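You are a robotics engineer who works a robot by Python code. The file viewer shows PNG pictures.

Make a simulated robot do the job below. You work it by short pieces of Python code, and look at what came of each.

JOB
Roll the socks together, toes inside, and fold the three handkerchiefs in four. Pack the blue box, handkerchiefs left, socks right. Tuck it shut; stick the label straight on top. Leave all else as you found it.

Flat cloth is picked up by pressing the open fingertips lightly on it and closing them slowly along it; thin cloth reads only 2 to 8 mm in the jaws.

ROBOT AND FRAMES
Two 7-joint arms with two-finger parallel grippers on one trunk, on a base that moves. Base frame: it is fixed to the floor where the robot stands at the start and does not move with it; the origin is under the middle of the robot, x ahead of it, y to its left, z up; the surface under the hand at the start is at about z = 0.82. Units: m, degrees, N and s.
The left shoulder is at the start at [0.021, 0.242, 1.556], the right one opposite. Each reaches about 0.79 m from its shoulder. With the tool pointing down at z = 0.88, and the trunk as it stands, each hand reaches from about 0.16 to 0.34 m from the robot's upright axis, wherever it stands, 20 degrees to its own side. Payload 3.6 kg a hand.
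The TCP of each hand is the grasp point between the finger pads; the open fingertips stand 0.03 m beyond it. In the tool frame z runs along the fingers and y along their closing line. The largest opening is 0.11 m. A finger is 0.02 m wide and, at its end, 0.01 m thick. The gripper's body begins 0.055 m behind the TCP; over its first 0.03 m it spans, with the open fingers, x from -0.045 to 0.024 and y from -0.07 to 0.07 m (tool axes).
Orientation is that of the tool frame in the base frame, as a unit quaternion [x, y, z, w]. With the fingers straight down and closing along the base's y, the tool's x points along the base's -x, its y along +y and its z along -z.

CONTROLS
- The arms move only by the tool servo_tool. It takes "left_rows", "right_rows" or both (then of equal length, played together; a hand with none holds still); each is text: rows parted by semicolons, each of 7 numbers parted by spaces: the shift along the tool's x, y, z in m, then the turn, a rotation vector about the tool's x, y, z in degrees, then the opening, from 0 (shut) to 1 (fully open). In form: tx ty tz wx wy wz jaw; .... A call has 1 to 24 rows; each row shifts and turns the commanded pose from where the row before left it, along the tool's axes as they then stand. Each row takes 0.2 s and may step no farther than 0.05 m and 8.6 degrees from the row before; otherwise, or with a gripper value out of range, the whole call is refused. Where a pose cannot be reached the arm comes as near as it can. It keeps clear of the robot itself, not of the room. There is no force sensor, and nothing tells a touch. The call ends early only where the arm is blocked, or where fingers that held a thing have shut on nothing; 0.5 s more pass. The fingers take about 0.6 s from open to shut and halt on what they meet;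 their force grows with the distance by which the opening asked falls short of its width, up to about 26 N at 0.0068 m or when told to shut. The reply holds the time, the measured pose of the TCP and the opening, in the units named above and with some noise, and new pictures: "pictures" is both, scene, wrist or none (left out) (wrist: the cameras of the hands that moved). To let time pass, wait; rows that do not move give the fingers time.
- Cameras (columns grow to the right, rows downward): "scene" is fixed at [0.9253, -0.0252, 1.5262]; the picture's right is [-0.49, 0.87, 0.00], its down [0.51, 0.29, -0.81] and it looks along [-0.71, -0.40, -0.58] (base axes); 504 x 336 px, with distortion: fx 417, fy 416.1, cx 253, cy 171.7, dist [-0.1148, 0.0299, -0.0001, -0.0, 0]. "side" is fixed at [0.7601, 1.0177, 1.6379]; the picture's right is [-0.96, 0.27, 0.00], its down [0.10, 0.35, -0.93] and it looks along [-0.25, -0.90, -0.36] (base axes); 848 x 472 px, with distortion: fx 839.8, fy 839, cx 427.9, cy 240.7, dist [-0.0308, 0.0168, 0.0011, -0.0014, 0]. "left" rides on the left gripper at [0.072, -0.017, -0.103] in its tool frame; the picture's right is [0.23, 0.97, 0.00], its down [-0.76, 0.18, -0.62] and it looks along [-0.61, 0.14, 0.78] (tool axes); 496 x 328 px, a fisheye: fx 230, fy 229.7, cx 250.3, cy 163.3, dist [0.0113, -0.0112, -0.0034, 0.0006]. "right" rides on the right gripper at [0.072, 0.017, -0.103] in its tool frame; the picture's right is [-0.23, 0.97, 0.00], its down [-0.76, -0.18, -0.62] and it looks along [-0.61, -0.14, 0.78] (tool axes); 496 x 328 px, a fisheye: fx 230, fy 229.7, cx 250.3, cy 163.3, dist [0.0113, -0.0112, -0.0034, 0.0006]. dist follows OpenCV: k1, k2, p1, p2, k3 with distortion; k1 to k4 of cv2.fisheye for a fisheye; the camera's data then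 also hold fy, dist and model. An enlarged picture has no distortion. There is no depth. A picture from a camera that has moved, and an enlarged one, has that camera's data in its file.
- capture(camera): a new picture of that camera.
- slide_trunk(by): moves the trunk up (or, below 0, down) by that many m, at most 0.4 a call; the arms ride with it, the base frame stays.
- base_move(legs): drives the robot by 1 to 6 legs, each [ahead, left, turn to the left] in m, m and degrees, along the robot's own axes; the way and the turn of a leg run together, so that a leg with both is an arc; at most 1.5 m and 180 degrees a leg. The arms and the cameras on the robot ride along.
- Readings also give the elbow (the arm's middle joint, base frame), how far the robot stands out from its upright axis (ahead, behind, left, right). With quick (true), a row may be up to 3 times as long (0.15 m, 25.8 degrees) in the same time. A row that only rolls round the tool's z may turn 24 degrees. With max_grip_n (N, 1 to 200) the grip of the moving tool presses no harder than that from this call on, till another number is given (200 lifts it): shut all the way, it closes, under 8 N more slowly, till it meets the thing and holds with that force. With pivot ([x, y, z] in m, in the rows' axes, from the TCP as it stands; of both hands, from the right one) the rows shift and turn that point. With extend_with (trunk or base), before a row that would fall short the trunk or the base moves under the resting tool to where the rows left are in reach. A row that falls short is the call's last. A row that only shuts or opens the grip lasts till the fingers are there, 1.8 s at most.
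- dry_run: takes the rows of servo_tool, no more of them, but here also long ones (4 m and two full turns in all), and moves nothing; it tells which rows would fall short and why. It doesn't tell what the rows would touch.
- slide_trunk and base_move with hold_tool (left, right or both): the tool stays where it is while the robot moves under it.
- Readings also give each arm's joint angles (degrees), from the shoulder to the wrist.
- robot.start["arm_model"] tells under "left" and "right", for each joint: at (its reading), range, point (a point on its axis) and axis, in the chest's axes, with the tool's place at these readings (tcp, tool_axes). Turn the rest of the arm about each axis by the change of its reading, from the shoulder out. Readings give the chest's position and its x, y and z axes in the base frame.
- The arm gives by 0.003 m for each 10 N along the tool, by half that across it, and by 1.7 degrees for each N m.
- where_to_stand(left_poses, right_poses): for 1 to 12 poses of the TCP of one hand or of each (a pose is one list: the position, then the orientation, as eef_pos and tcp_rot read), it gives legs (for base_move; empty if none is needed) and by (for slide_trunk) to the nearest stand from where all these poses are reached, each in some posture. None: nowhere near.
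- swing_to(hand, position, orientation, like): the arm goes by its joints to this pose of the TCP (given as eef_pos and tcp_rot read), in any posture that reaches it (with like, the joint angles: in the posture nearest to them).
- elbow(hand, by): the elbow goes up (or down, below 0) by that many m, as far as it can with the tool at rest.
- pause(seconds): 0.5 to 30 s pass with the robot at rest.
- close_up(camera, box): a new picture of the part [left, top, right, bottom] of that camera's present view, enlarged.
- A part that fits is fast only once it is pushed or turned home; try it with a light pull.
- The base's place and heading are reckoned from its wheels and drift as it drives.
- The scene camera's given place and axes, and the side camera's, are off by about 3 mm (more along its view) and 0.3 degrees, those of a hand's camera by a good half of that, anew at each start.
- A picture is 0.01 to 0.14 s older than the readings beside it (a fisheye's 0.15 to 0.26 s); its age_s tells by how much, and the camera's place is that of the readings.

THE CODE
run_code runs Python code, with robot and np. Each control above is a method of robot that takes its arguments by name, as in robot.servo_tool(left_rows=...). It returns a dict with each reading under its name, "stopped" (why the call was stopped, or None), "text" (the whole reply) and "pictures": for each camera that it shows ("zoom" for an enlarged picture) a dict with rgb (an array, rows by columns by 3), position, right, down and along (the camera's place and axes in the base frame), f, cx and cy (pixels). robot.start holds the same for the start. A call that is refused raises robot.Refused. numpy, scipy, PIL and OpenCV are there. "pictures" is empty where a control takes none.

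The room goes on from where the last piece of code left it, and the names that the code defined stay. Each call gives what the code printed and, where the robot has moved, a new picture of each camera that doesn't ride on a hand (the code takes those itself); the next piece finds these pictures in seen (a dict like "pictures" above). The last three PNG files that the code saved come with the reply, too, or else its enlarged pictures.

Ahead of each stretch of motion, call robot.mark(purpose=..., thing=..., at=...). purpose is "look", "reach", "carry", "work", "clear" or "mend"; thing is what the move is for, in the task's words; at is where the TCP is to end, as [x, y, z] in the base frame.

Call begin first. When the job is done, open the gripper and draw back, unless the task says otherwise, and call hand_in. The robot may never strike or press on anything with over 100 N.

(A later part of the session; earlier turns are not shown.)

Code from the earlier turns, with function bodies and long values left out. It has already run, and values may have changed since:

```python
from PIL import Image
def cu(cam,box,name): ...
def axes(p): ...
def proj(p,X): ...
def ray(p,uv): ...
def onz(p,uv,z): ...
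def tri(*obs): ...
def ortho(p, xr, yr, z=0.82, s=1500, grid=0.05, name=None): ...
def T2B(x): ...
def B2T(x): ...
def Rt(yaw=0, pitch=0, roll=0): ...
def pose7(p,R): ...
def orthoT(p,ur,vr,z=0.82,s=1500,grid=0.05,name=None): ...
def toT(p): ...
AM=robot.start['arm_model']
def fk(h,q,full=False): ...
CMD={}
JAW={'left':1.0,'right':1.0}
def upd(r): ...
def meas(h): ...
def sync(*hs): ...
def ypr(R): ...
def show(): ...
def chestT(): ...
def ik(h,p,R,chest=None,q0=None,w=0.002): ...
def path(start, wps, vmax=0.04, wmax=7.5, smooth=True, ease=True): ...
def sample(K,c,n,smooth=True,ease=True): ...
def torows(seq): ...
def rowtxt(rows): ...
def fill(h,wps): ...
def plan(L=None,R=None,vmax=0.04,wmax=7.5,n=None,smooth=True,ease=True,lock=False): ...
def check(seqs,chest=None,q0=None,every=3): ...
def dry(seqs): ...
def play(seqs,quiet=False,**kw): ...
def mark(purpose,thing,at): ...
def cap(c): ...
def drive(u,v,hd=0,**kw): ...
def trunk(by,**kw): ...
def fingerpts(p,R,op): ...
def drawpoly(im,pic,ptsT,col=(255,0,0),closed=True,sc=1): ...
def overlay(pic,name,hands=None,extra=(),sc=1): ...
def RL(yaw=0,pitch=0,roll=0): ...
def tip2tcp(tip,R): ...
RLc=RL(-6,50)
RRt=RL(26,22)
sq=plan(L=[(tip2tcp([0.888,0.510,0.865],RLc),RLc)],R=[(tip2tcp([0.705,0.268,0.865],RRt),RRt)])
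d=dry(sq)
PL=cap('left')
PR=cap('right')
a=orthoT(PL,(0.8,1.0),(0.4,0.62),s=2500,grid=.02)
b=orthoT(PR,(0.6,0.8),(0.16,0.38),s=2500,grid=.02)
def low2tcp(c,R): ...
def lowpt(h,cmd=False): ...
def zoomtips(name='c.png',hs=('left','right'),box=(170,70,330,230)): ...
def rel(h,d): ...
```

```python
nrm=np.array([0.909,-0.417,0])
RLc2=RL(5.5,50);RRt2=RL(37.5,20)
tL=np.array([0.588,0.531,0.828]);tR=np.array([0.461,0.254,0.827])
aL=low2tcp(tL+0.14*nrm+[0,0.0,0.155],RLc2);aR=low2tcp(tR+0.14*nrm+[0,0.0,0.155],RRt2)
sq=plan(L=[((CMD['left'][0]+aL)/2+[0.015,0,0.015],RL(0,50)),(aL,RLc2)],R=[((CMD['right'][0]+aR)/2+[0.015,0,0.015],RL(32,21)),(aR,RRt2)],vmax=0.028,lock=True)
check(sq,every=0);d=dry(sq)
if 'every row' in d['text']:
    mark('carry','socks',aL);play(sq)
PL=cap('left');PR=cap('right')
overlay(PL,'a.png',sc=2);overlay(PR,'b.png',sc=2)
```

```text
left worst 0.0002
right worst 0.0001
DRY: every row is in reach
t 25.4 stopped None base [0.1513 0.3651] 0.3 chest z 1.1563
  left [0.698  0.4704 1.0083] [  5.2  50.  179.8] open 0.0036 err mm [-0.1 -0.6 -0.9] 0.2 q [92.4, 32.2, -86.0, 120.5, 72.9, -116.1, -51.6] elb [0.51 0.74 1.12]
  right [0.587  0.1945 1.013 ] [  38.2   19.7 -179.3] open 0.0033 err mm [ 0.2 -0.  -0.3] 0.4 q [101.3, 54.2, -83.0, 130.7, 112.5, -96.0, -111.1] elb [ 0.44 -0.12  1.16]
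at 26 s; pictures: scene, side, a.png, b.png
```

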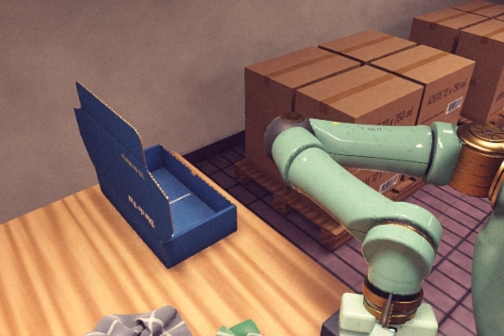

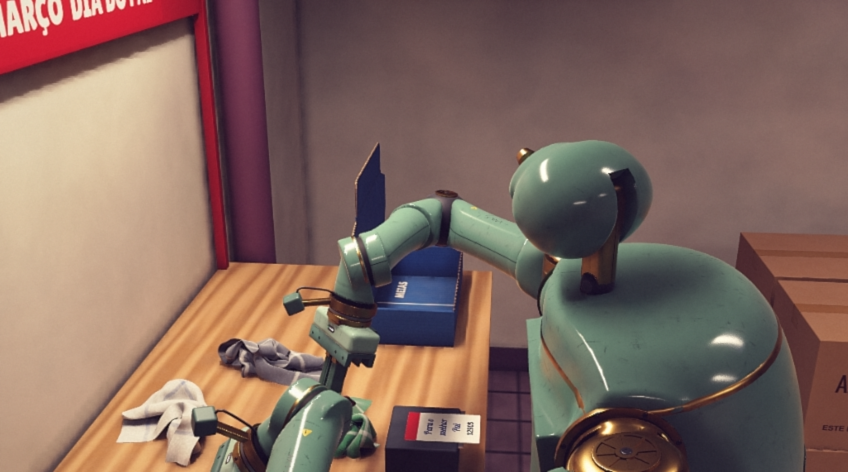

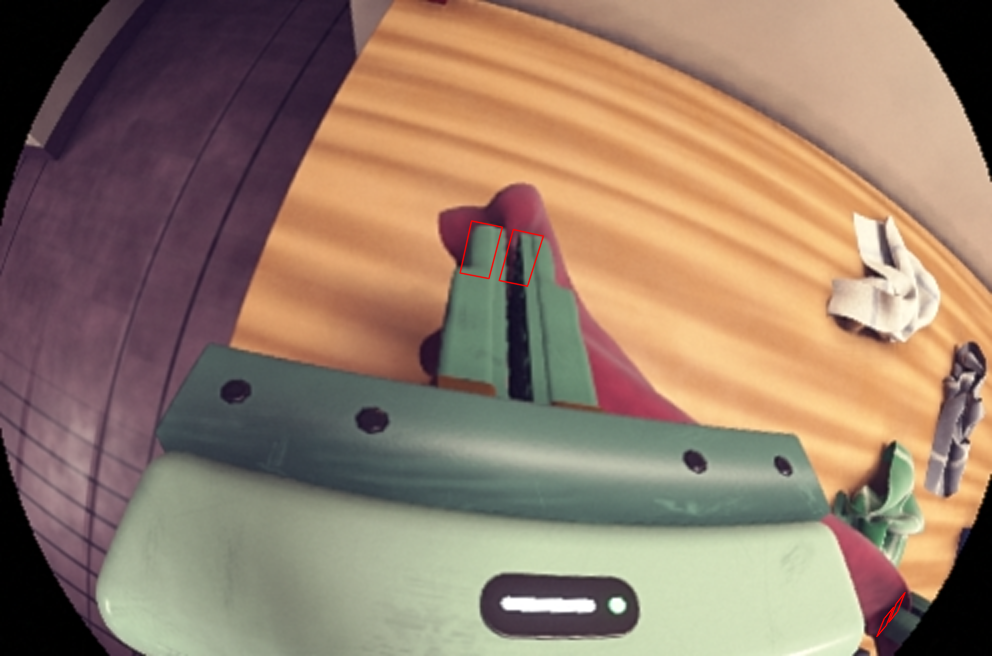

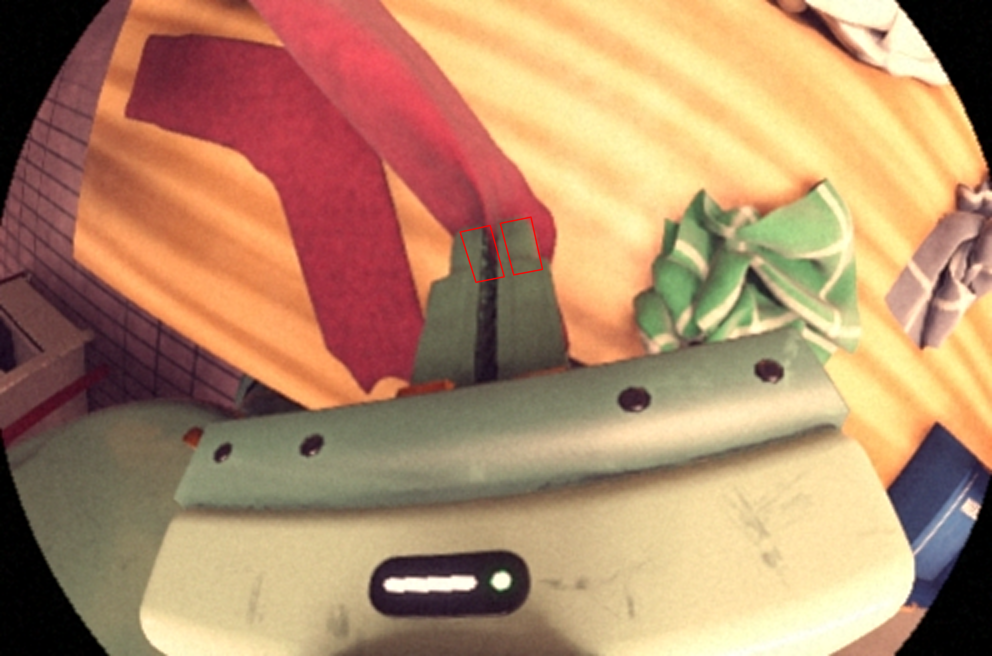

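```python
def wide(h,name=None,box=(0,0,496,328),sc=1.6):
    z=robot.close_up(camera=h,box=list(box))['pictures']['zoom']
    if name: Image.fromarray(z['rgb']).resize((int(496*sc),int(496*sc)),Image.LANCZOS).save(name)
    return z
w=wide('right','a.png',(90,0,300,150))
orthoT(w,(0.35,0.85),(0.15,0.7),z=0.824,s=1400,grid=.05,name='b.png');
```

```text
at 26 s; pictures: a.png, b.png
```

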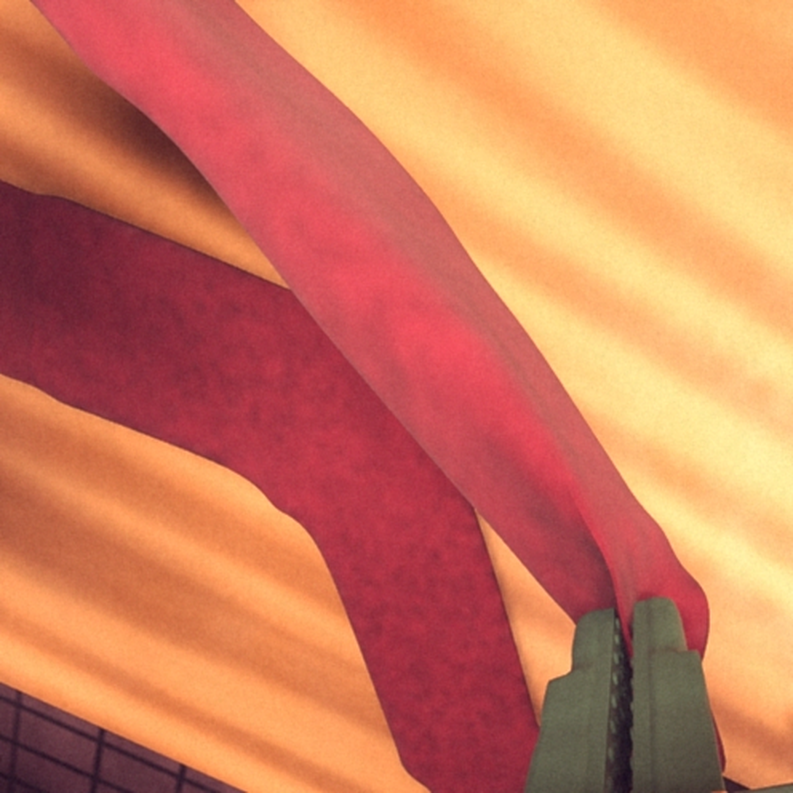

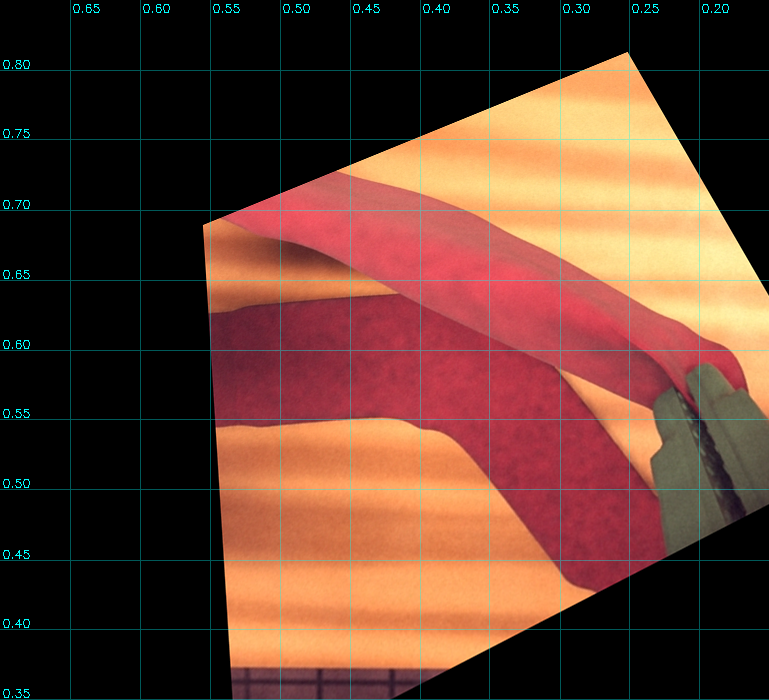

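```python
def lw(t,R,pr): return [(low2tcp(t+o*nrm+[0,0,h],R),R) for o,h in pr]
pr=[(0.105,0.09),(0.055,0.042),(0,0.008)]
sq=plan(L=lw(tL,RLc2,pr),R=lw(tR,RRt2,pr),vmax=0.022,lock=True)
check(sq,every=0);d=dry(sq)
if 'every row' in d['text']:
    mark('carry','socks',sq['left'][-1][0]);play(sq)
PL=cap('left');PR=cap('right')
overlay(PL,'a.png',sc=2,hands=[]);overlay(PR,'b.png',sc=2,hands=[])
wl=wide('left');wr=wide('right')
a=orthoT(wl,(0.36,0.75),(0.17,0.65),z=0.825,s=1300,grid=.05);b=orthoT(wr,(0.36,0.75),(0.17,0.65),z=0.825,s=1300,grid=.05)
Image.fromarray(np.hstack([a,b])).save('c.png')
```

```text
left worst 0.0
right worst 0.034
DRY: right hand would fall short: row 8, 9, 10, 11 (row 8: joint 4 at its end (1 is at the shoulder); short by 0.007 m and 0.0 degrees; the last pose is in reach with the trunk moved by 0.05 m; with extend_with the robot looks for a place from which the rows are in reach)
at 26 s; pictures: scene, side, a.png, b.png, c.png
```

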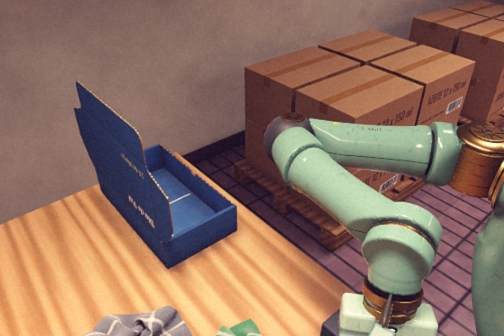

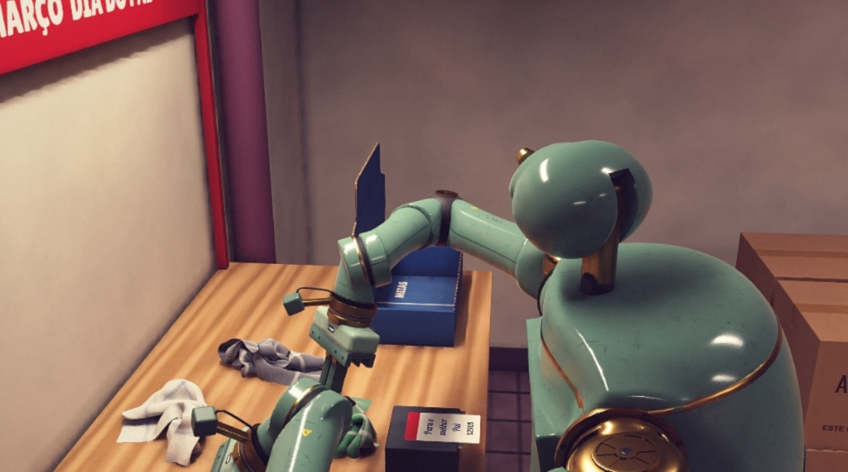

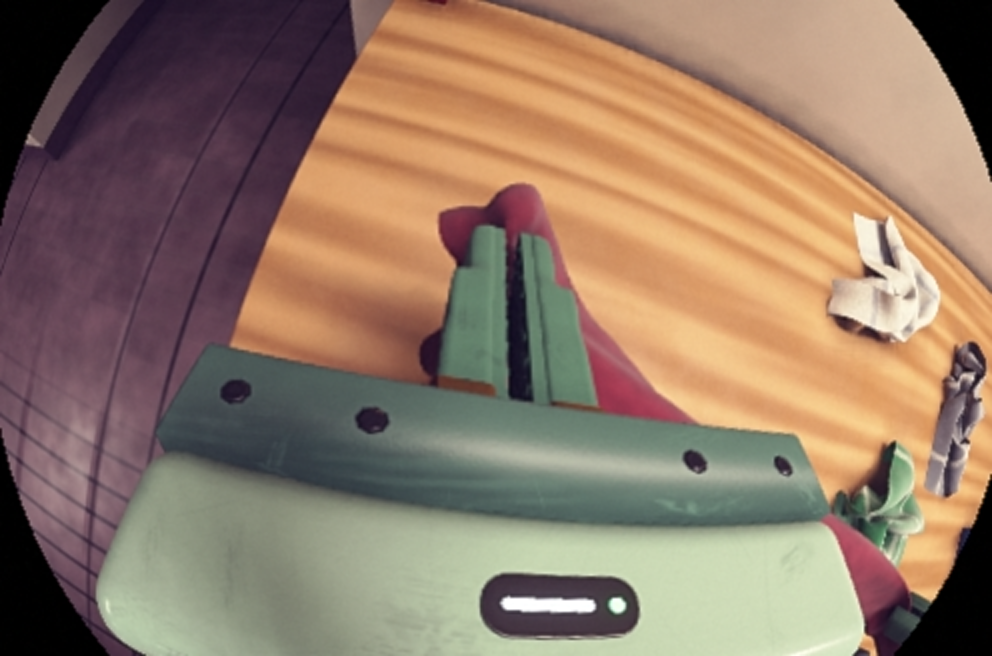

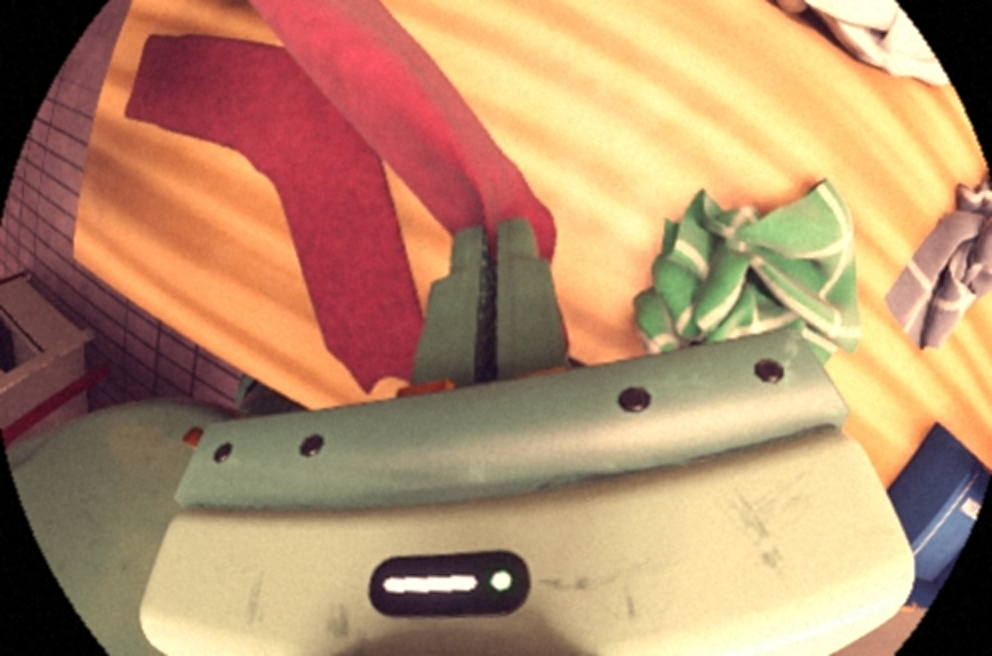

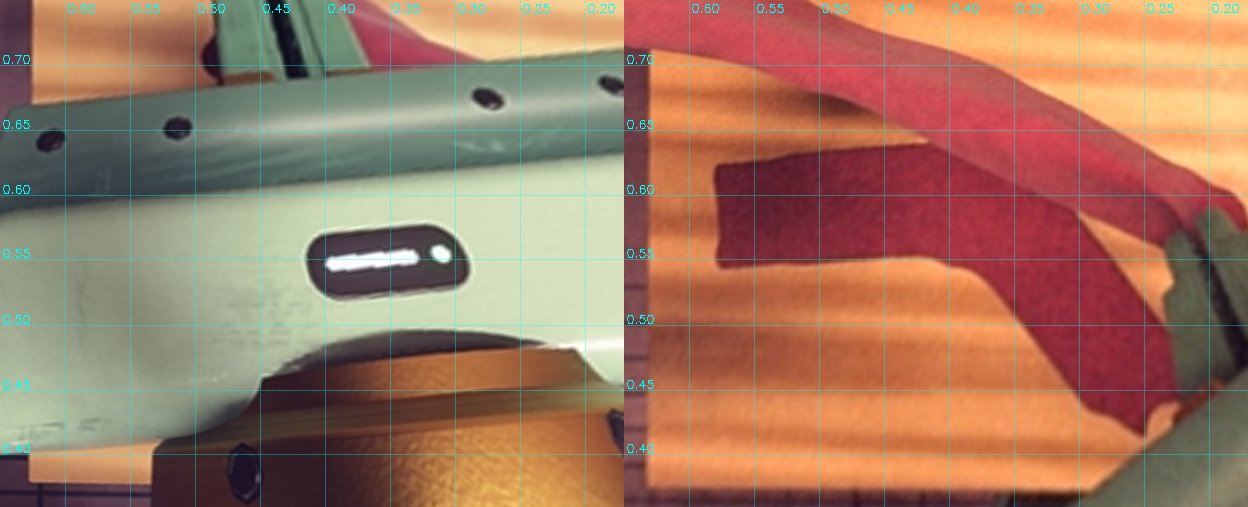

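```python
mark('carry','socks',CMD['left'][0])
trunk(0.18,hold_tool='both')
sq=plan(L=lw(tL,RLc2,pr),R=lw(tR,RRt2,pr),vmax=0.022,lock=True)
check(sq,every=0);d=dry(sq)
if 'every row' in d['text']:
    mark('carry','socks',sq['left'][-1][0]);play(sq)
PL=cap('left');PR=cap('right')
overlay(PL,'a.png',sc=2,hands=[]);overlay(PR,'b.png',sc=2,hands=[])
wl=wide('left');wr=wide('right')
a=orthoT(wl,(0.36,0.75),(0.17,0.65),z=0.825,s=1300,grid=.05);b=orthoT(wr,(0.36,0.75),(0.17,0.65),z=0.825,s=1300,grid=.05)
Image.fromarray(np.hstack([a,b])).save('c.png')
```

```text
t 28.7 stopped None base [0.1513 0.3651] 0.3 chest z 1.3328
  left [0.6977 0.4698 1.0077] [  5.4  50.  179.9] open 0.0036 err mm [0. 0. 0.] 0.0 q [71.8, 26.4, -100.6, 97.7, 40.9, -87.0, -57.0] elb [0.46 0.71 1.22]
  right [0.5869 0.1948 1.0125] [  38.4   19.7 -179. ] open 0.0033 err mm [0. 0. 0.] 0.0 q [72.8, 48.5, -92.6, 114.4, 80.3, -73.9, -125.2] elb [ 0.41 -0.1   1.25]
left worst 0.0002
right worst 0.0
DRY: every row is in reach
t 31.7 stopped None base [0.1513 0.3651] 0.3 chest z 1.3361
  left [0.571  0.5312 0.8632] [  5.4  50.  179.9] open 0.0036 err mm [0.2 1.9 1. ] 0.1 q [51.7, 34.1, -110.0, 100.1, 13.7, -85.9, -40.4] elb [0.39 0.75 1.15]
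  right [0.4593 0.2535 0.8663] [ 37.3  19.9 179.9] open 0.0033 err mm [-0.3  0.6  0. ] 0.1 q [47.8, 38.7, -99.8, 114.3, 43.6, -72.5, -104.2] elb [ 0.37 -0.05  1.15]
at 32 s; pictures: scene, side, a.png, b.png, c.png
```

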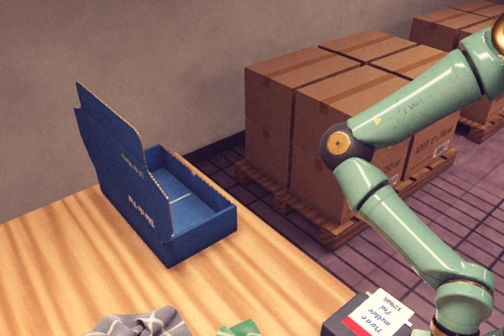

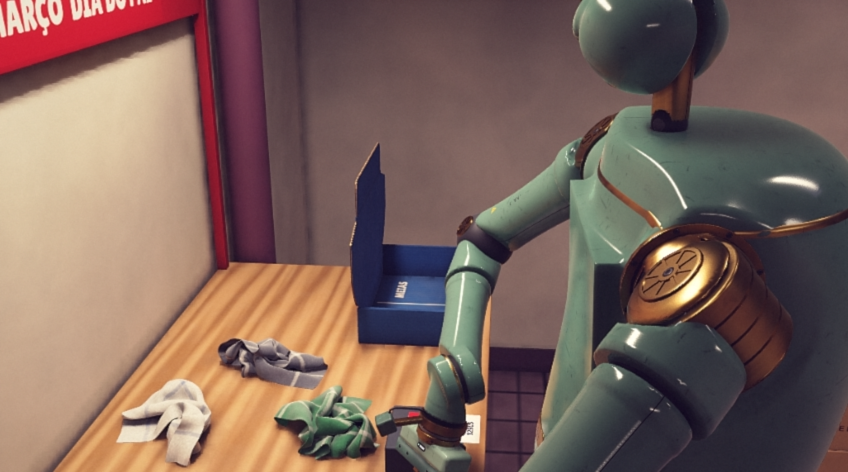

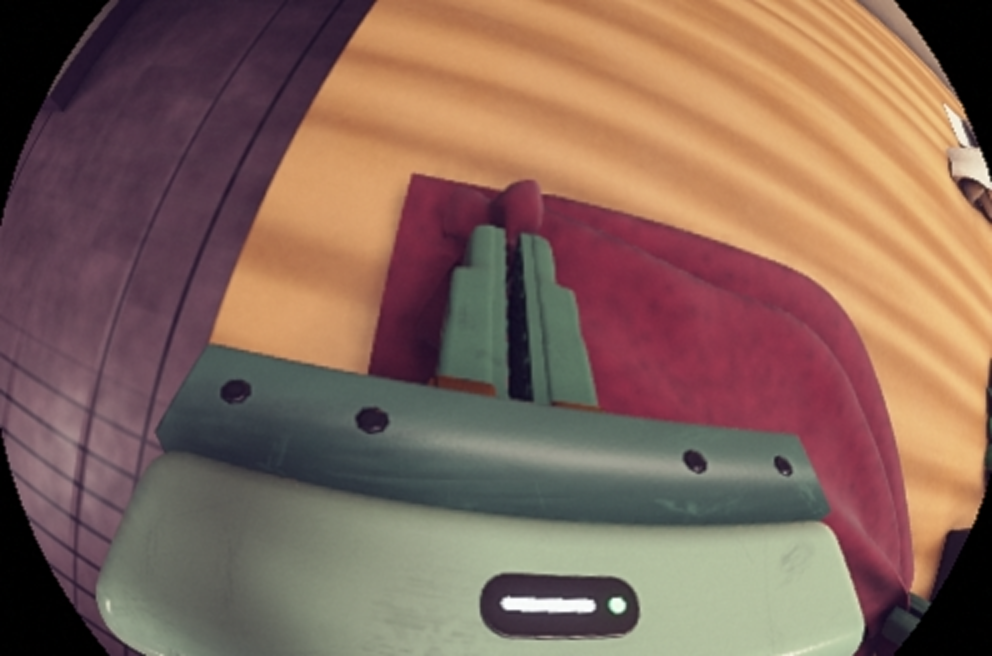

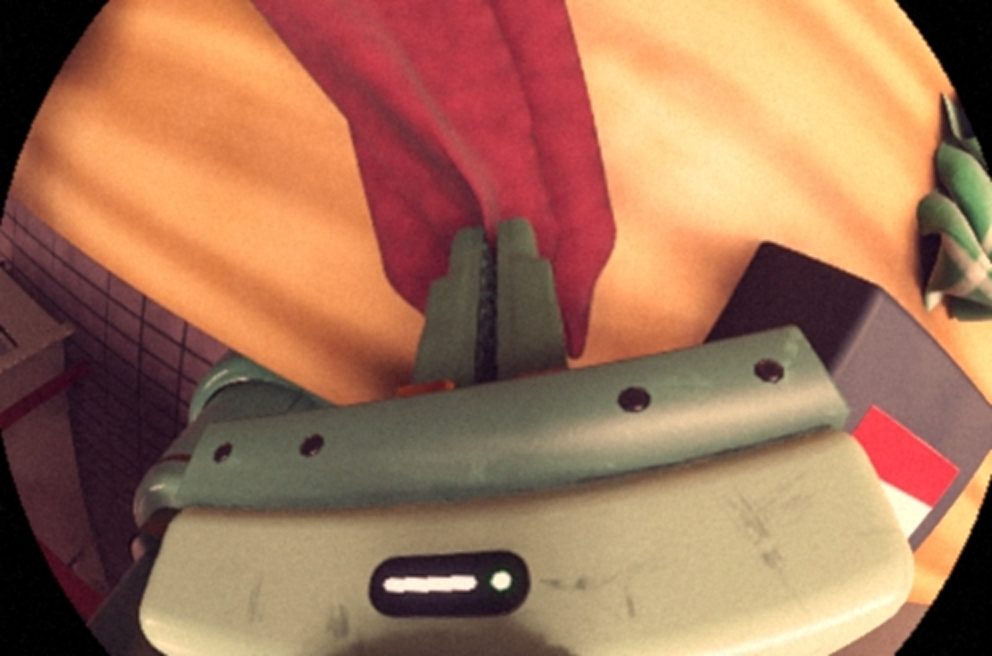

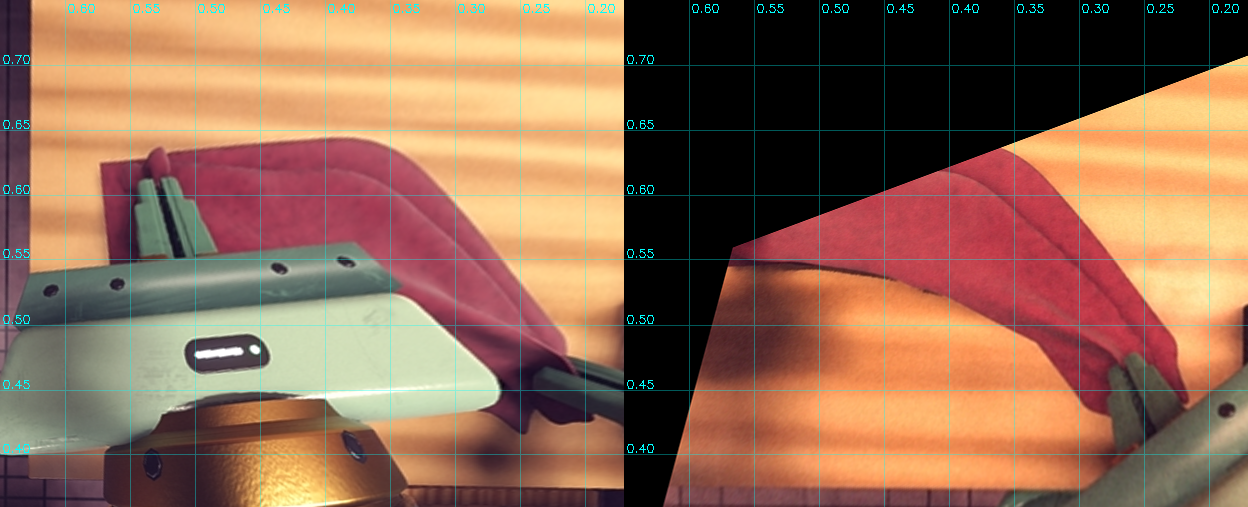

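```python
pL=low2tcp([0.587,0.528,0.8285],RLc2);pR=low2tcp([0.461,0.253,0.8285],RRt2)
mark('clear','socks',pL)
sq=plan(L=[(pL,None,0.0),(None,None,0.14),(None,None,0.28),(None,None,0.42)],R=[(pR,None,0.0),(None,None,0.14),(None,None,0.28),(None,None,0.42)],n=8,ease=False,vmax=0.03,lock=True)
play(sq);print(lowpt('left'),lowpt('right'))
def both(ur,vr,z=0.825,s=1300,name='c.png',hs=('left','right'),grid=.05):
    W={h:wide(h) for h in hs}
    Image.fromarray(np.hstack([orthoT(W[h],ur,vr,z=z,s=s,grid=grid) for h in hs])).save(name);return W
def hc(hs=('left','right'),name='a.png',sc=1.5):
    Pp={h:cap(h) for h in hs}
    im=np.hstack([Pp[h]['rgb'] for h in hs]);Image.fromarray(im).resize((int(im.shape[1]*sc),int(im.shape[0]*sc)),Image.LANCZOS).save(name);return Pp
Pp=hc();W=both((0.36,0.75),(0.17,0.65))
```

```text
t 48.2 stopped None base [0.1513 0.3651] 0.3 chest z 1.336
  left [0.5703 0.5279 0.8553] [   5.6   50.  -180. ] open 0.0465 err mm [0.5 1.6 0.6] 0.1 q [51.7, 32.8, -111.3, 98.3, 13.3, -85.5, -39.2] elb [0.39 0.75 1.14]
  right [0.4597 0.2514 0.8604] [ 36.6  20.2 179.1] open 0.046 err mm [ 0.2 -0.5  0.6] 0.4 q [47.2, 38.8, -100.1, 113.4, 41.9, -71.2, -104.5] elb [ 0.37 -0.05  1.14]
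[0.5874 0.5296 0.8291] [0.4614 0.2524 0.8291]
at 48 s; pictures: scene, side, a.png, c.png
```

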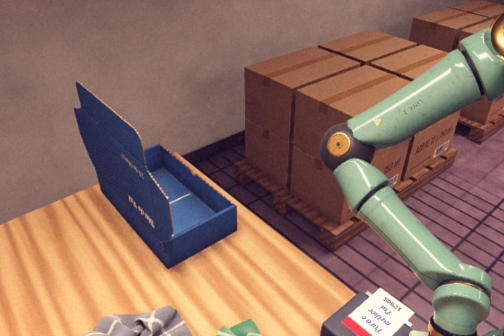

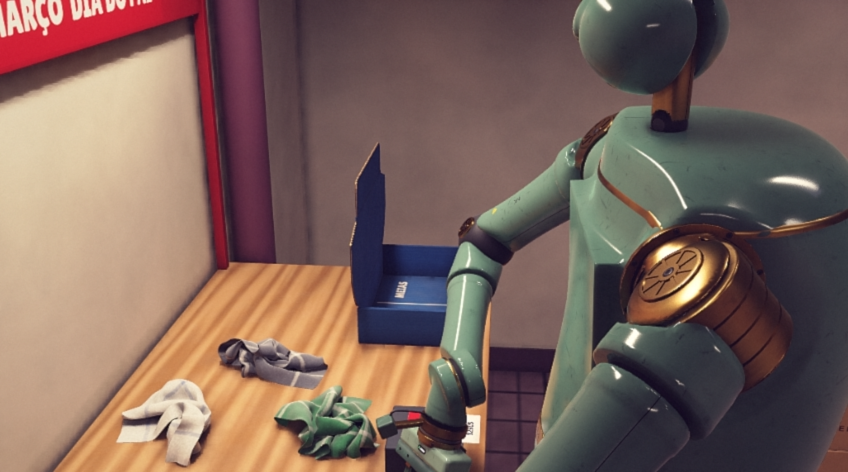

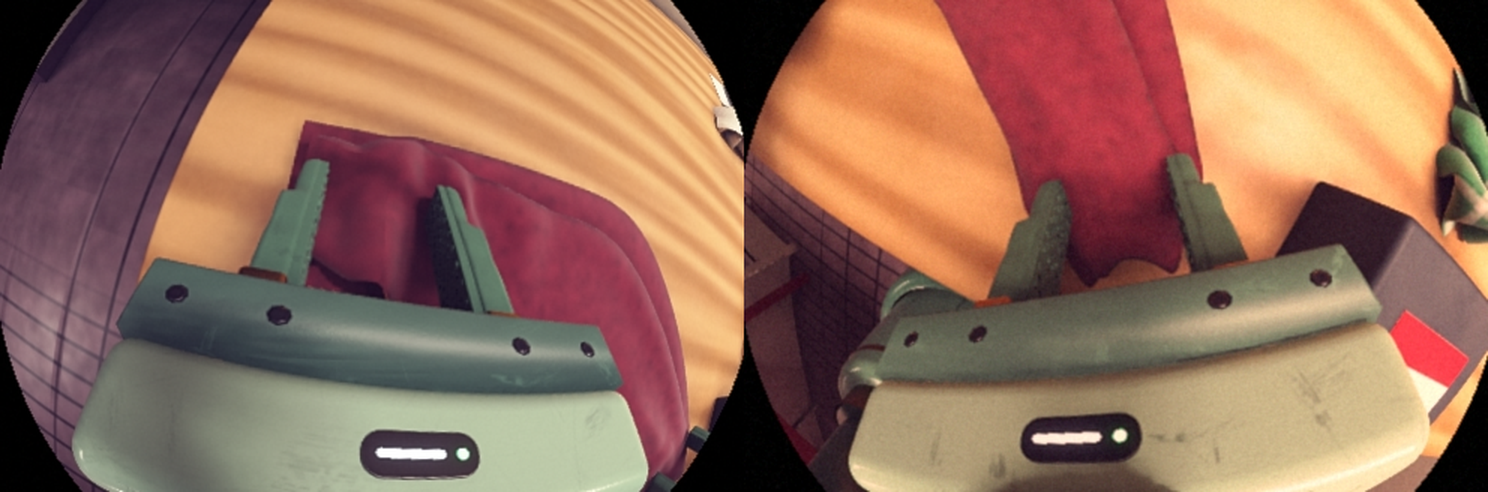

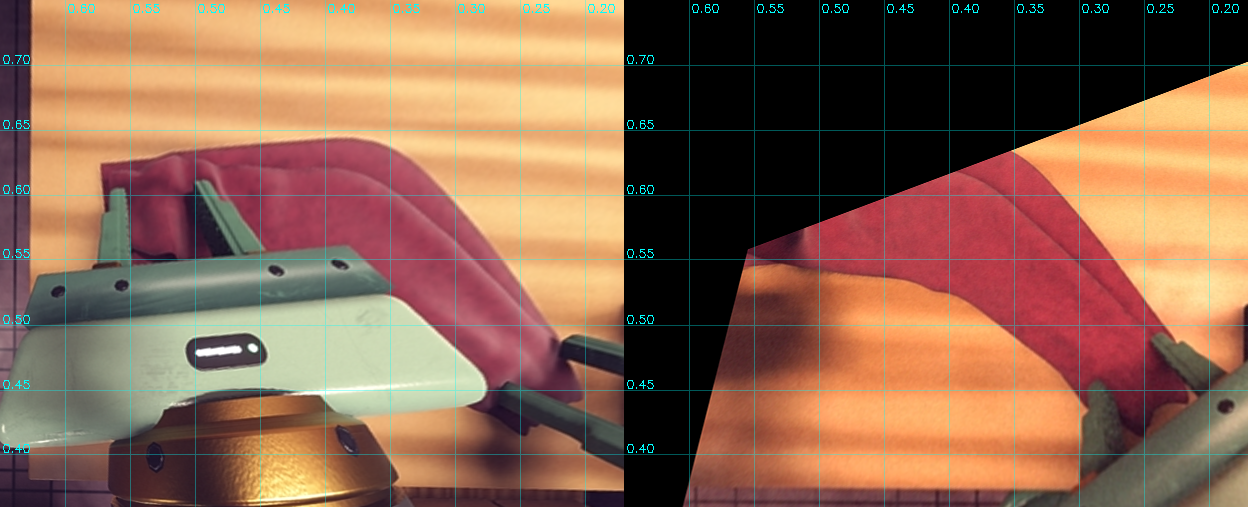

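```python
def allik(h,p,R,chest=None,n=60,seed=0):
    rg=np.array(AM[h]['range']);rs=np.random.RandomState(seed);out=[]
    for i in range(n):
        q0=rs.uniform(rg[:,0],rg[:,1]);q0[:4]=[rs.uniform(0,80),rs.uniform(0,60),rs.uniform(-120,-20),rs.uniform(50,120)]
        q,e,el=ik(h,p,R,chest,q0)
        if e<5e-4: out.append((q,el))
    return out
def fkT(h,q,chest=None):
    cp,cR=chest if chest is not None else chestT();p,R,pts,ax=fk(h,q,True)
    return cp+cR@p,cR@R,cp+pts@cR.T
Rp=RL(-80,57);pp=low2tcp([0.474,0.254,0.829],Rp)
sol=allik('left',pp,Rp,n=150)
sol.sort(key=lambda s:(s[0][5]>0,s[0][4]))
for q,el in sol[::3]: print(np.round(q),round(q[4]+q[6]+q[5]/2),np.round(el,2))
```

```text
[  65.    8. -134.   83.  -57.  -23.  -42.] -110 [0.46 0.62 1.17]
[  66.    7. -136.   84.  -56.  -25.  -39.] -108 [0.46 0.62 1.18]
[  62.   11. -128.   83.  -56.  -19.  -49.] -115 [0.45 0.64 1.16]
[  60.   12. -125.   83.  -55.  -16.  -55.] -118 [0.44 0.64 1.15]
[  60.   12. -125.   83.  -54.  -16.  -55.] -118 [0.44 0.64 1.15]
[  70.    1. -145.   84.  -54.  -33.  -29.] -99 [0.47 0.59 1.19]
[  54.   15. -117.   84.  -43.  -10.  -77.] -125 [0.42 0.66 1.13]
[  53.   16. -115.   83.  -37.   -9.  -85.] -127 [0.42 0.66 1.13]
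[  51.   17. -111.   83.  -23.   -7. -102.] -129 [0.41 0.67 1.12]
[  50.   17. -111.   84.  -20.   -7. -106.] -130 [0.41 0.67 1.12]
[  50.   17. -110.   84.  -18.   -7. -109.] -130 [0.41 0.67 1.12]
[  49.   17. -109.   84.   -9.   -7. -119.] -131 [0.4  0.67 1.12]
[  49.   17. -108.   84.   -5.   -7. -124.] -132 [0.4  0.67 1.12]
[  45.   18. -103.   84.   25.   -7. -157.] -136 [0.39 0.67 1.11]
[  45.   18. -102.   84.   28.   -8. -160.] -136 [0.39 0.67 1.1 ]
[  45.   18. -102.   84.   29.   -8. -162.] -136 [0.39 0.67 1.1 ]
[  44.   19. -102.   84.   31.   -8. -164.] -137 [0.39 0.67 1.1 ]
[  44.   19. -101.   84.   34.   -8. -167.] -137 [0.39 0.67 1.1 ]
[  44.   19. -100.   84.   36.   -8. -170.] -138 [0.39 0.67 1.1 ]
[ 39.  19. -94.  83.  54. -12. 169.] 217 [0.37 0.68 1.09]
[ 36.  19. -89.  83.  61. -15. 160.] 213 [0.36 0.68 1.08]
[ -0.  -2. -30.  83.  67. -61. 124.] 160 [0.2  0.57 1.02]
[ 27.  18. -77.  84.  68. -24. 148.] 204 [0.32 0.67 1.06]
[  5.   5. -41.  83.  69. -52. 129.] 172 [0.23 0.61 1.02]
[ 14.  13. -57.  83.  71. -39. 136.] 187 [0.27 0.65 1.04]
[  46.   18. -103.   84. -160.    7.   21.] -135 [0.39 0.67 1.11]
[  45.   18. -103.   84. -159.    7.   19.] -136 [0.39 0.67 1.11]
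[  -3.   -9.  -21.   83. -154.   69.  -98.] -217 [0.18 0.54 1.03]
[  44.   19. -101.   84. -148.    8.    7.] -138 [0.39 0.67 1.1 ]
[  42.   19.  -98.   84. -142.    9.   -2.] -139 [0.38 0.68 1.1 ]
[   5.    5.  -41.   84. -139.   52.  -79.] -191 [0.23 0.61 1.02]
[  40.   19.  -95.   84. -135.   11.  -13.] -142 [0.37 0.68 1.09]
[  11.   11.  -51.   84. -132.   43.  -69.] -179 [0.25 0.64 1.03]
[  19.   15.  -64.   84. -127.   33.  -57.] -167 [0.29 0.66 1.04]
[  34.   19.  -86.   83. -125.   17.  -32.] -149 [0.35 0.68 1.08]
[  24.   17.  -71.   84. -124.   28.  -50.] -161 [0.31 0.67 1.05]
[  32.   19.  -84.   83. -124.   19.  -35.] -150 [0.34 0.68 1.07]
[  30.   19.  -81.   83. -124.   21.  -40.] -153 [0.33 0.68 1.07]
[  63.    9. -131.   84.  113.   21.  124.] 248 [0.45 0.63 1.17]
[  58.   13. -123.   84.  120.   14.  113.] 240 [0.44 0.65 1.15]
[  55.   15. -118.   84.  128.   11.  103.] 236 [0.43 0.66 1.14]
[  54.   15. -116.   84.  134.   10.   95.] 235 [0.42 0.66 1.13]
[  51.   16. -112.   84.  148.    8.   80.] 232 [0.41 0.66 1.12]
[  51.   17. -112.   84.  152.    8.   75.] 231 [0.41 0.67 1.12]
[  50.   17. -110.   84.  161.    7.   65.] 230 [0.41 0.67 1.12]
[  50.   17. -110.   84.  162.    7.   64.] 230 [0.41 0.67 1.12]
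[  50.   17. -110.   84.  162.    7.   64.] 229 [0.41 0.67 1.12]
at 48 s; pictures: none, as the robot has not moved
```

```python
def handpts(h,p,R,op=0.05):
    sy=-1 if h=='left' else 1
    L=[[x,y,0.03] for x in(-.01,.01) for y in(-op/2-.01,op/2+.01)]
    L+=[[x,y,z] for x in(-.024,.024) for y in(-.07,.07) for z in(-.055,-.105)]
    L+=[[-.046,y,z] for y in(-.02,.02) for z in(-.055,-.105)]
    L+=[[.072+x,.017*sy+y,-.103+z] for x in(-.012,.028) for y in(-.02,.02) for z in(-.028,.012)]
    L+=[[.045*np.cos(a),.045*np.sin(a),z] for a in np.arange(8)*np.pi/4 for z in(-.13,-.19)]
    return p+np.array(L)@R.T
def jpath(h,qa,qb,n=10,chest=None):
    for t in np.linspace(0,1,n+1):
        q=np.array(qa)*(1-t)+np.array(qb)*t;p,R,pts=fkT(h,q,chest);H=handpts(h,p,R)
        print(np.round(q),np.round(p,3),ypr(R),'minz',round(H[:,2].min(),3),'minu',round(H[:,0].min(),3),'elb',np.round(pts[3],2))
qpin,_,_=ik('left',pp,Rp,None,[55,15,-118,84,128,11,103])
Rpre=RL(-78,62);ppre=pp+[0.005,0.02,0.075]
qpre,e,_=ik('left',ppre,Rpre,None,qpin);print(qpin,qpre,e)
sq=plan(L=[(rel('left',[0.0,0,0.03]),None),(rel('left',[0.01,-0.03,0.12]),RL(-10,52))],R=[(rel('right',[0,0,0.05]),RL(35,18)),([0.50,0.16,1.03],RL(-20,0)),([0.53,0.06,1.12],Rt(80,35))],wmax=8.3)
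qs=check(sq,every=4);dry(sq)
jpath('left',qs['left'],qpre)
```

```text
[  55.3246   14.7043 -118.2317   83.5084  128.0506   11.2305  102.7945] [  64.4687   22.1736 -120.6054  100.2043  130.5412   19.0416  100.2427] 6.323615189449929e-05
left 0 [0.57  0.526 0.855] [  52.   32. -111.   98.   13.  -86.  -39.] 0.0 [0.39 0.75 1.14]
left 4 [0.57  0.526 0.878] [  53.   34. -110.  103.   16.  -89.  -40.] 0.0001 [0.39 0.76 1.15]
left 8 [0.57  0.525 0.904] [  56.   37. -110.  109.   17.  -89.  -43.] 0.0001 [0.4  0.77 1.17]
left 12 [0.572 0.519 0.929] [  59.   39. -111.  113.   17.  -87.  -47.] 0.0001 [0.4  0.78 1.18]
left 16 [0.576 0.508 0.954] [  63.   40. -112.  117.   18.  -85.  -51.] 0.0001 [0.41 0.78 1.2 ]
left 20 [0.58  0.496 0.975] [  66.   41. -112.  120.   19.  -83.  -54.] 0.0001 [0.41 0.78 1.21]
left worst 0.0001
right 0 [0.46  0.252 0.86 ] [  47.   39. -100.  113.   42.  -71. -105.] 0.0001 [ 0.37 -0.05  1.15]
right 4 [0.467 0.236 0.959] [ 56.  42. -92. 127.  70. -95. -80.] 0.0 [ 0.39 -0.07  1.19]
right 8 [0.496 0.171 1.02 ] [  67.   50.  -87.  125.   97. -103.  -59.] 0.0 [ 0.39 -0.1   1.24]
right 12 [0.512 0.127 1.064] [ 71.  61. -81. 122. 113. -95. -50.] 0.0 [ 0.35 -0.14  1.27]
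right 16 [0.524 0.088 1.101] [ 71.  73. -76. 118. 124. -84. -43.] 0.0 [ 0.3  -0.17  1.3 ]
right 20 [0.53 0.06 1.12] [ 68.  82. -75. 116. 130. -71. -35.] 0.0 [ 0.26 -0.19  1.31]
right worst 0.0001
DRY: every row is in reach
[  66.   41. -112.  120.   19.  -83.  -54.] [0.58  0.496 0.975] [ -10.   52. -180.] minz 0.948 minu 0.405 elb [0.41 0.78 1.21]
[  66.   39. -113.  118.   30.  -73.  -39.] [0.543 0.478 0.932] [-19.2  37.3 149.3] minz 0.892 minu 0.397 elb [0.42 0.78 1.21]
[  66.   37. -114.  116.   41.  -63.  -24.] [0.501 0.457 0.905] [-38.7  26.3 106.9] minz 0.862 minu 0.394 elb [0.42 0.77 1.21]
[  66.   35. -115.  114.   52.  -52.   -8.] [0.461 0.433 0.893] [-70.9  23.1  50.3] minz 0.852 minu 0.376 elb [0.43 0.76 1.2 ]
[  66.   33. -115.  112.   63.  -42.    7.] [0.428 0.406 0.893] [-96.   28.7  -0.9] minz 0.862 minu 0.359 elb [0.43 0.75 1.2 ]
[  65.   31. -116.  110.   75.  -32.   23.] [0.406 0.378 0.902] [-105.9   37.9  -38.9] minz 0.86 minu 0.343 elb [0.43 0.74 1.2 ]
[  65.   30. -117.  108.   86.  -22.   38.] [0.398 0.351 0.916] [-107.1   47.2  -70.3] minz 0.869 minu 0.316 elb [0.44 0.73 1.19]
[  65.   28. -118.  106.   97.  -12.   54.] [0.404 0.326 0.929] [-103.4   55.   -99. ] minz 0.882 minu 0.323 elb [0.44 0.72 1.19]
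[  65.   26. -119.  104.  108.   -1.   69.] [0.421 0.307 0.936] [ -96.7   60.3 -126.8] minz 0.892 minu 0.346 elb [0.44 0.72 1.19]
[  65.   24. -120.  102.  119.    9.   85.] [0.446 0.296 0.937] [ -88.    62.8 -153.8] minz 0.901 minu 0.37 elb [0.44 0.71 1.18]
[  64.   22. -121.  100.  131.   19.  100.] [0.475 0.294 0.928] [-78.  62. 180.] minz 0.905 minu 0.385 elb [0.45 0.7  1.18]
at 48 s; pictures: scene, side
```

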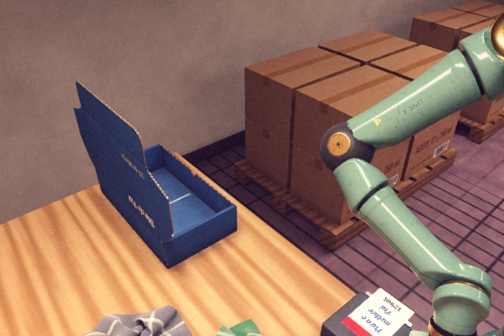

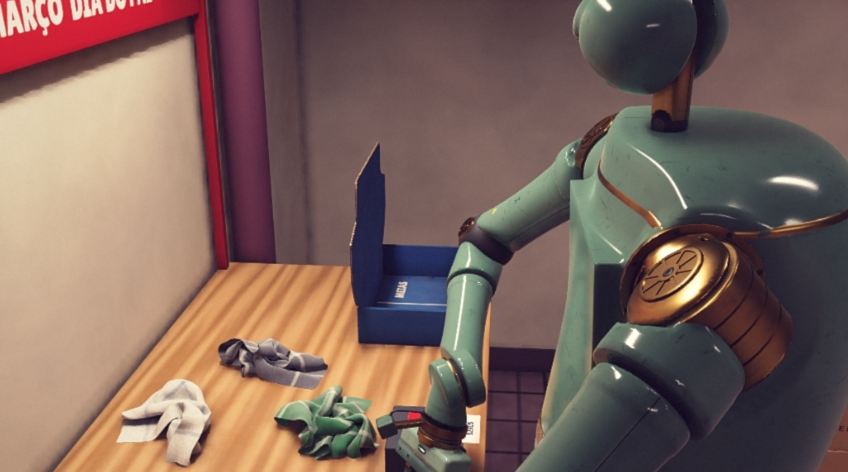

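```python
Rpre=RL(-80,57);ppre=pp+[0.0,0.012,0.05]
Lw=[(rel('left',[0.0,0,0.04]),RL(3,50,-15)),([0.55,0.47,0.93],RL(-22,52,-110)),([0.52,0.39,0.94],RL(-48,54,-205)),([0.495,0.325,0.93],RL(-70,56,-295)),(ppre,Rpre,0.385)]
Rw=[(rel('right',[0,0,0.05]),RL(35,18)),([0.50,0.16,1.03],RL(-20,0)),([0.53,0.06,1.12],Rt(80,35))]
sq=plan(L=Lw,R=Rw,wmax=8.3,ease=False)
qs=check(sq,every=4);dry(sq)
print(min(handpts('left',p,R_)[:,0].min() for p,R_,j in sq['left']),[round(handpts('left',p,R_)[:,2].min(),3) for p,R_,j in sq['left']])
```

```text
left 0 [0.57  0.526 0.855] [  52.   32. -111.   98.   13.  -86.  -39.] 0.0 [0.39 0.75 1.14]
left 4 [0.568 0.521 0.91 ] [  50.   41. -100.  111.   15.  -81.  -21.] 0.0 [0.37 0.79 1.16]
left 8 [0.559 0.496 0.924] [ 43.  43. -91. 115.  12. -72.   1.] 0.0 [0.35 0.79 1.15]
left 12 [0.549 0.466 0.931] [ 33.  42. -81. 115.   6. -63.  24.] 0.0 [0.32 0.79 1.12]
left 16 [0.537 0.434 0.937] [ 28.  39. -73. 116.  16. -58.  41.] 0.0 [0.31 0.78 1.11]
left 20 [0.524 0.4   0.94 ] [ 21.  36. -64. 115.  21. -49.  57.] 0.0 [0.29 0.76 1.08]
left 24 [0.513 0.37  0.939] [ 17.  30. -58. 113.  33. -49.  73.] 0.0 [0.27 0.74 1.06]
left 28 [0.503 0.342 0.934] [ 14.  24. -53. 109.  48. -51.  90.] 0.0 [0.26 0.71 1.05]
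left 32 [0.491 0.318 0.927] [ 10.  19. -48. 104.  58. -52. 108.] 0.0 [0.25 0.68 1.04]
left 36 [0.478 0.296 0.912] [  7.  12. -43.  99.  64. -58. 131.] 0.0 [0.23 0.65 1.03]
left 38 [0.47  0.286 0.903] [  5.   9. -41.  96.  67. -59. 142.] 0.0 [0.22 0.63 1.03]
left worst 0.0002
right 0 [0.46  0.252 0.86 ] [  47.   39. -100.  113.   42.  -71. -105.] 0.0001 [ 0.37 -0.05  1.15]
right 4 [0.46  0.25  0.928] [ 53.  40. -96. 124.  58. -87. -92.] 0.0 [ 0.39 -0.06  1.17]
right 8 [0.47  0.229 0.969] [ 58.  42. -92. 127.  74. -97. -77.] 0.0 [ 0.4  -0.07  1.19]
right 12 [0.485 0.196 1.   ] [  64.   47.  -89.  127.   87. -100.  -66.] 0.0 [ 0.4  -0.09  1.22]
right 16 [0.498 0.165 1.026] [  69.   51.  -87.  125.  100. -103.  -56.] 0.0 [ 0.39 -0.1   1.25]
right 20 [0.506 0.142 1.048] [ 71.  57. -84. 123. 108. -99. -52.] 0.0 [ 0.37 -0.13  1.27]
right 24 [0.513 0.122 1.07 ] [ 72.  63. -81. 121. 115. -93. -49.] 0.0 [ 0.35 -0.15  1.28]
right 28 [0.52  0.102 1.089] [ 72.  69. -78. 119. 121. -88. -46.] 0.0002 [ 0.32 -0.16  1.29]
right 32 [0.525 0.084 1.104] [ 71.  74. -77. 117. 126. -82. -42.] 0.0002 [ 0.3  -0.17  1.3 ]
right 36 [0.529 0.068 1.116] [ 70.  79. -76. 116. 129. -75. -37.] 0.0 [ 0.27 -0.18  1.31]
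right 38 [0.53 0.06 1.12] [ 69.  82. -76. 116. 131. -71. -35.] 0.0 [ 0.26 -0.19  1.31]
right worst 0.0002
DRY: every row is in reach
0.3583566924354658 [np.float64(0.828), np.float64(0.853), np.float64(0.862), np.float64(0.865), np.float64(0.868), np.float64(0.87), np.float64(0.872), np.float64(0.874), np.float64(0.877), np.float64(0.879), np.float64(0.881), np.float64(0.882), np.float64(0.884), np.float64(0.887), np.float64(0.89), np.float64(0.894), np.float64(0.899), np.float64(0.904), np.float64(0.909), np.float64(0.911), np.float64(0.907), np.float64(0.904), np.float64(0.9), np.float64(0.897), np.float64(0.894), np.float64(0.892), np.float64(0.89), np.float64(0.889), np.float64(0.888), np.float64(0.886), np.float64(0.884), np.float64(0.883), np.float64(0.882), np.float64(0.881), np.float64(0.88), np.float64(0.879), np.float64(0.879), np.float64(0.878), np.float64(0.878)]
at 48 s; pictures: scene, side
```

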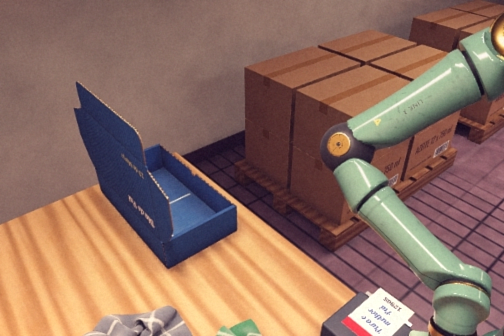

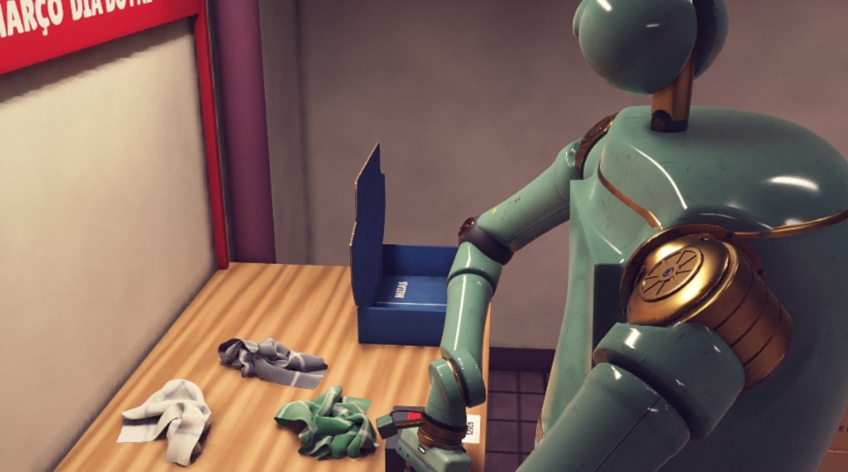

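```python
def plan(L=None,R=None,vmax=0.04,wmax=7.5,n=None,smooth=True,ease=True,lock=False,quick=False):
    W={h:fill(h,w) for h,w in(('left',L),('right',R)) if w}
    KC={h:path((*CMD[h],JAW[h]),w,vmax,wmax) for h,w in W.items()}
    if lock and len(KC)==2:
        c=np.r_[0,np.cumsum(np.maximum(np.diff(KC['left'][1]),np.diff(KC['right'][1])))]
        KC={h:(KC[h][0],c) for h in KC}
    n=n or max(1,int(np.ceil(max(c[-1] for K,c in KC.values())))+(1 if ease else 0))
    if quick: n=min(n,24)
    k=3 if quick else 1
    while True:
        seqs={h:sample(K,c,n,smooth,ease) for h,(K,c) in KC.items()}
        rows={h:torows(s) for h,s in seqs.items()}
        if all(np.linalg.norm(r[:3])<0.0495*k and (np.linalg.norm(r[3:6])<8.5*k or (np.linalg.norm(r[:5])<1e-6 and abs(r[5])<23.9)) for rr in rows.values() for r in rr): return seqs
        n+=1
def needq(seqs): return any(np.linalg.norm(r[:3])>0.0498 or (np.linalg.norm(r[3:6])>8.58 and not(np.linalg.norm(r[:5])<1e-6 and abs(r[5])<23.9)) for s in seqs.values() for r in torows(s))
def go(purpose,thing,L=None,R=None,grip=None,quiet=False,**kw):
    sq=plan(L=L,R=R,**kw)
    kwd={}
    for h,s in sq.items():
        s2=s if len(s)<=25 else [s[int(round(i))] for i in np.linspace(0,len(s)-1,25)]
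        kwd[h+'_rows']=rowtxt(torows(s2))
    d=robot.dry_run(**kwd)
    if 'every row is in reach' not in d['text'] or 'short' in d['text']:
        print('NOT MOVED. DRY:',d['text']);raise RuntimeError('out of reach')
    h=max(sq,key=lambda h:np.linalg.norm(sq[h][-1][0]-sq[h][0][0])+(0.01 if sq[h][-1][2]!=sq[h][0][2] else 0))
    mark(purpose,thing,sq[h][-1][0]);ex={}
    if needq(sq): ex['quick']=True
    if grip: ex['max_grip_n']=grip
    ok=play(sq,quiet=quiet,**ex)
    if not ok: raise RuntimeError('stopped')
go('reach','socks',L=Lw,R=Rw,quick=True)
Pp=hc();W=both((0.36,0.70),(0.17,0.62),z=0.827)
```

```text
t 53.7 stopped None base [0.1513 0.3651] 0.3 chest z 1.3357
  left [0.4705 0.2868 0.9029] [ -79.9   56.9 -179.8] open 0.0435 err mm [-0.   0.9  0. ] 0.2 q [5.4, 9.7, -42.0, 96.6, 66.6, -58.3, 142.6] elb [0.23 0.63 1.03]
  right [0.5293 0.0597 1.1208] [79.7 35.  -0.2] open 0.046 err mm [-0.7 -0.3  0.8] 0.2 q [68.4, 82.0, -74.8, 116.9, 130.4, -70.9, -34.4] elb [ 0.26 -0.19  1.31]
at 54 s; pictures: scene, side, a.png, c.png
```

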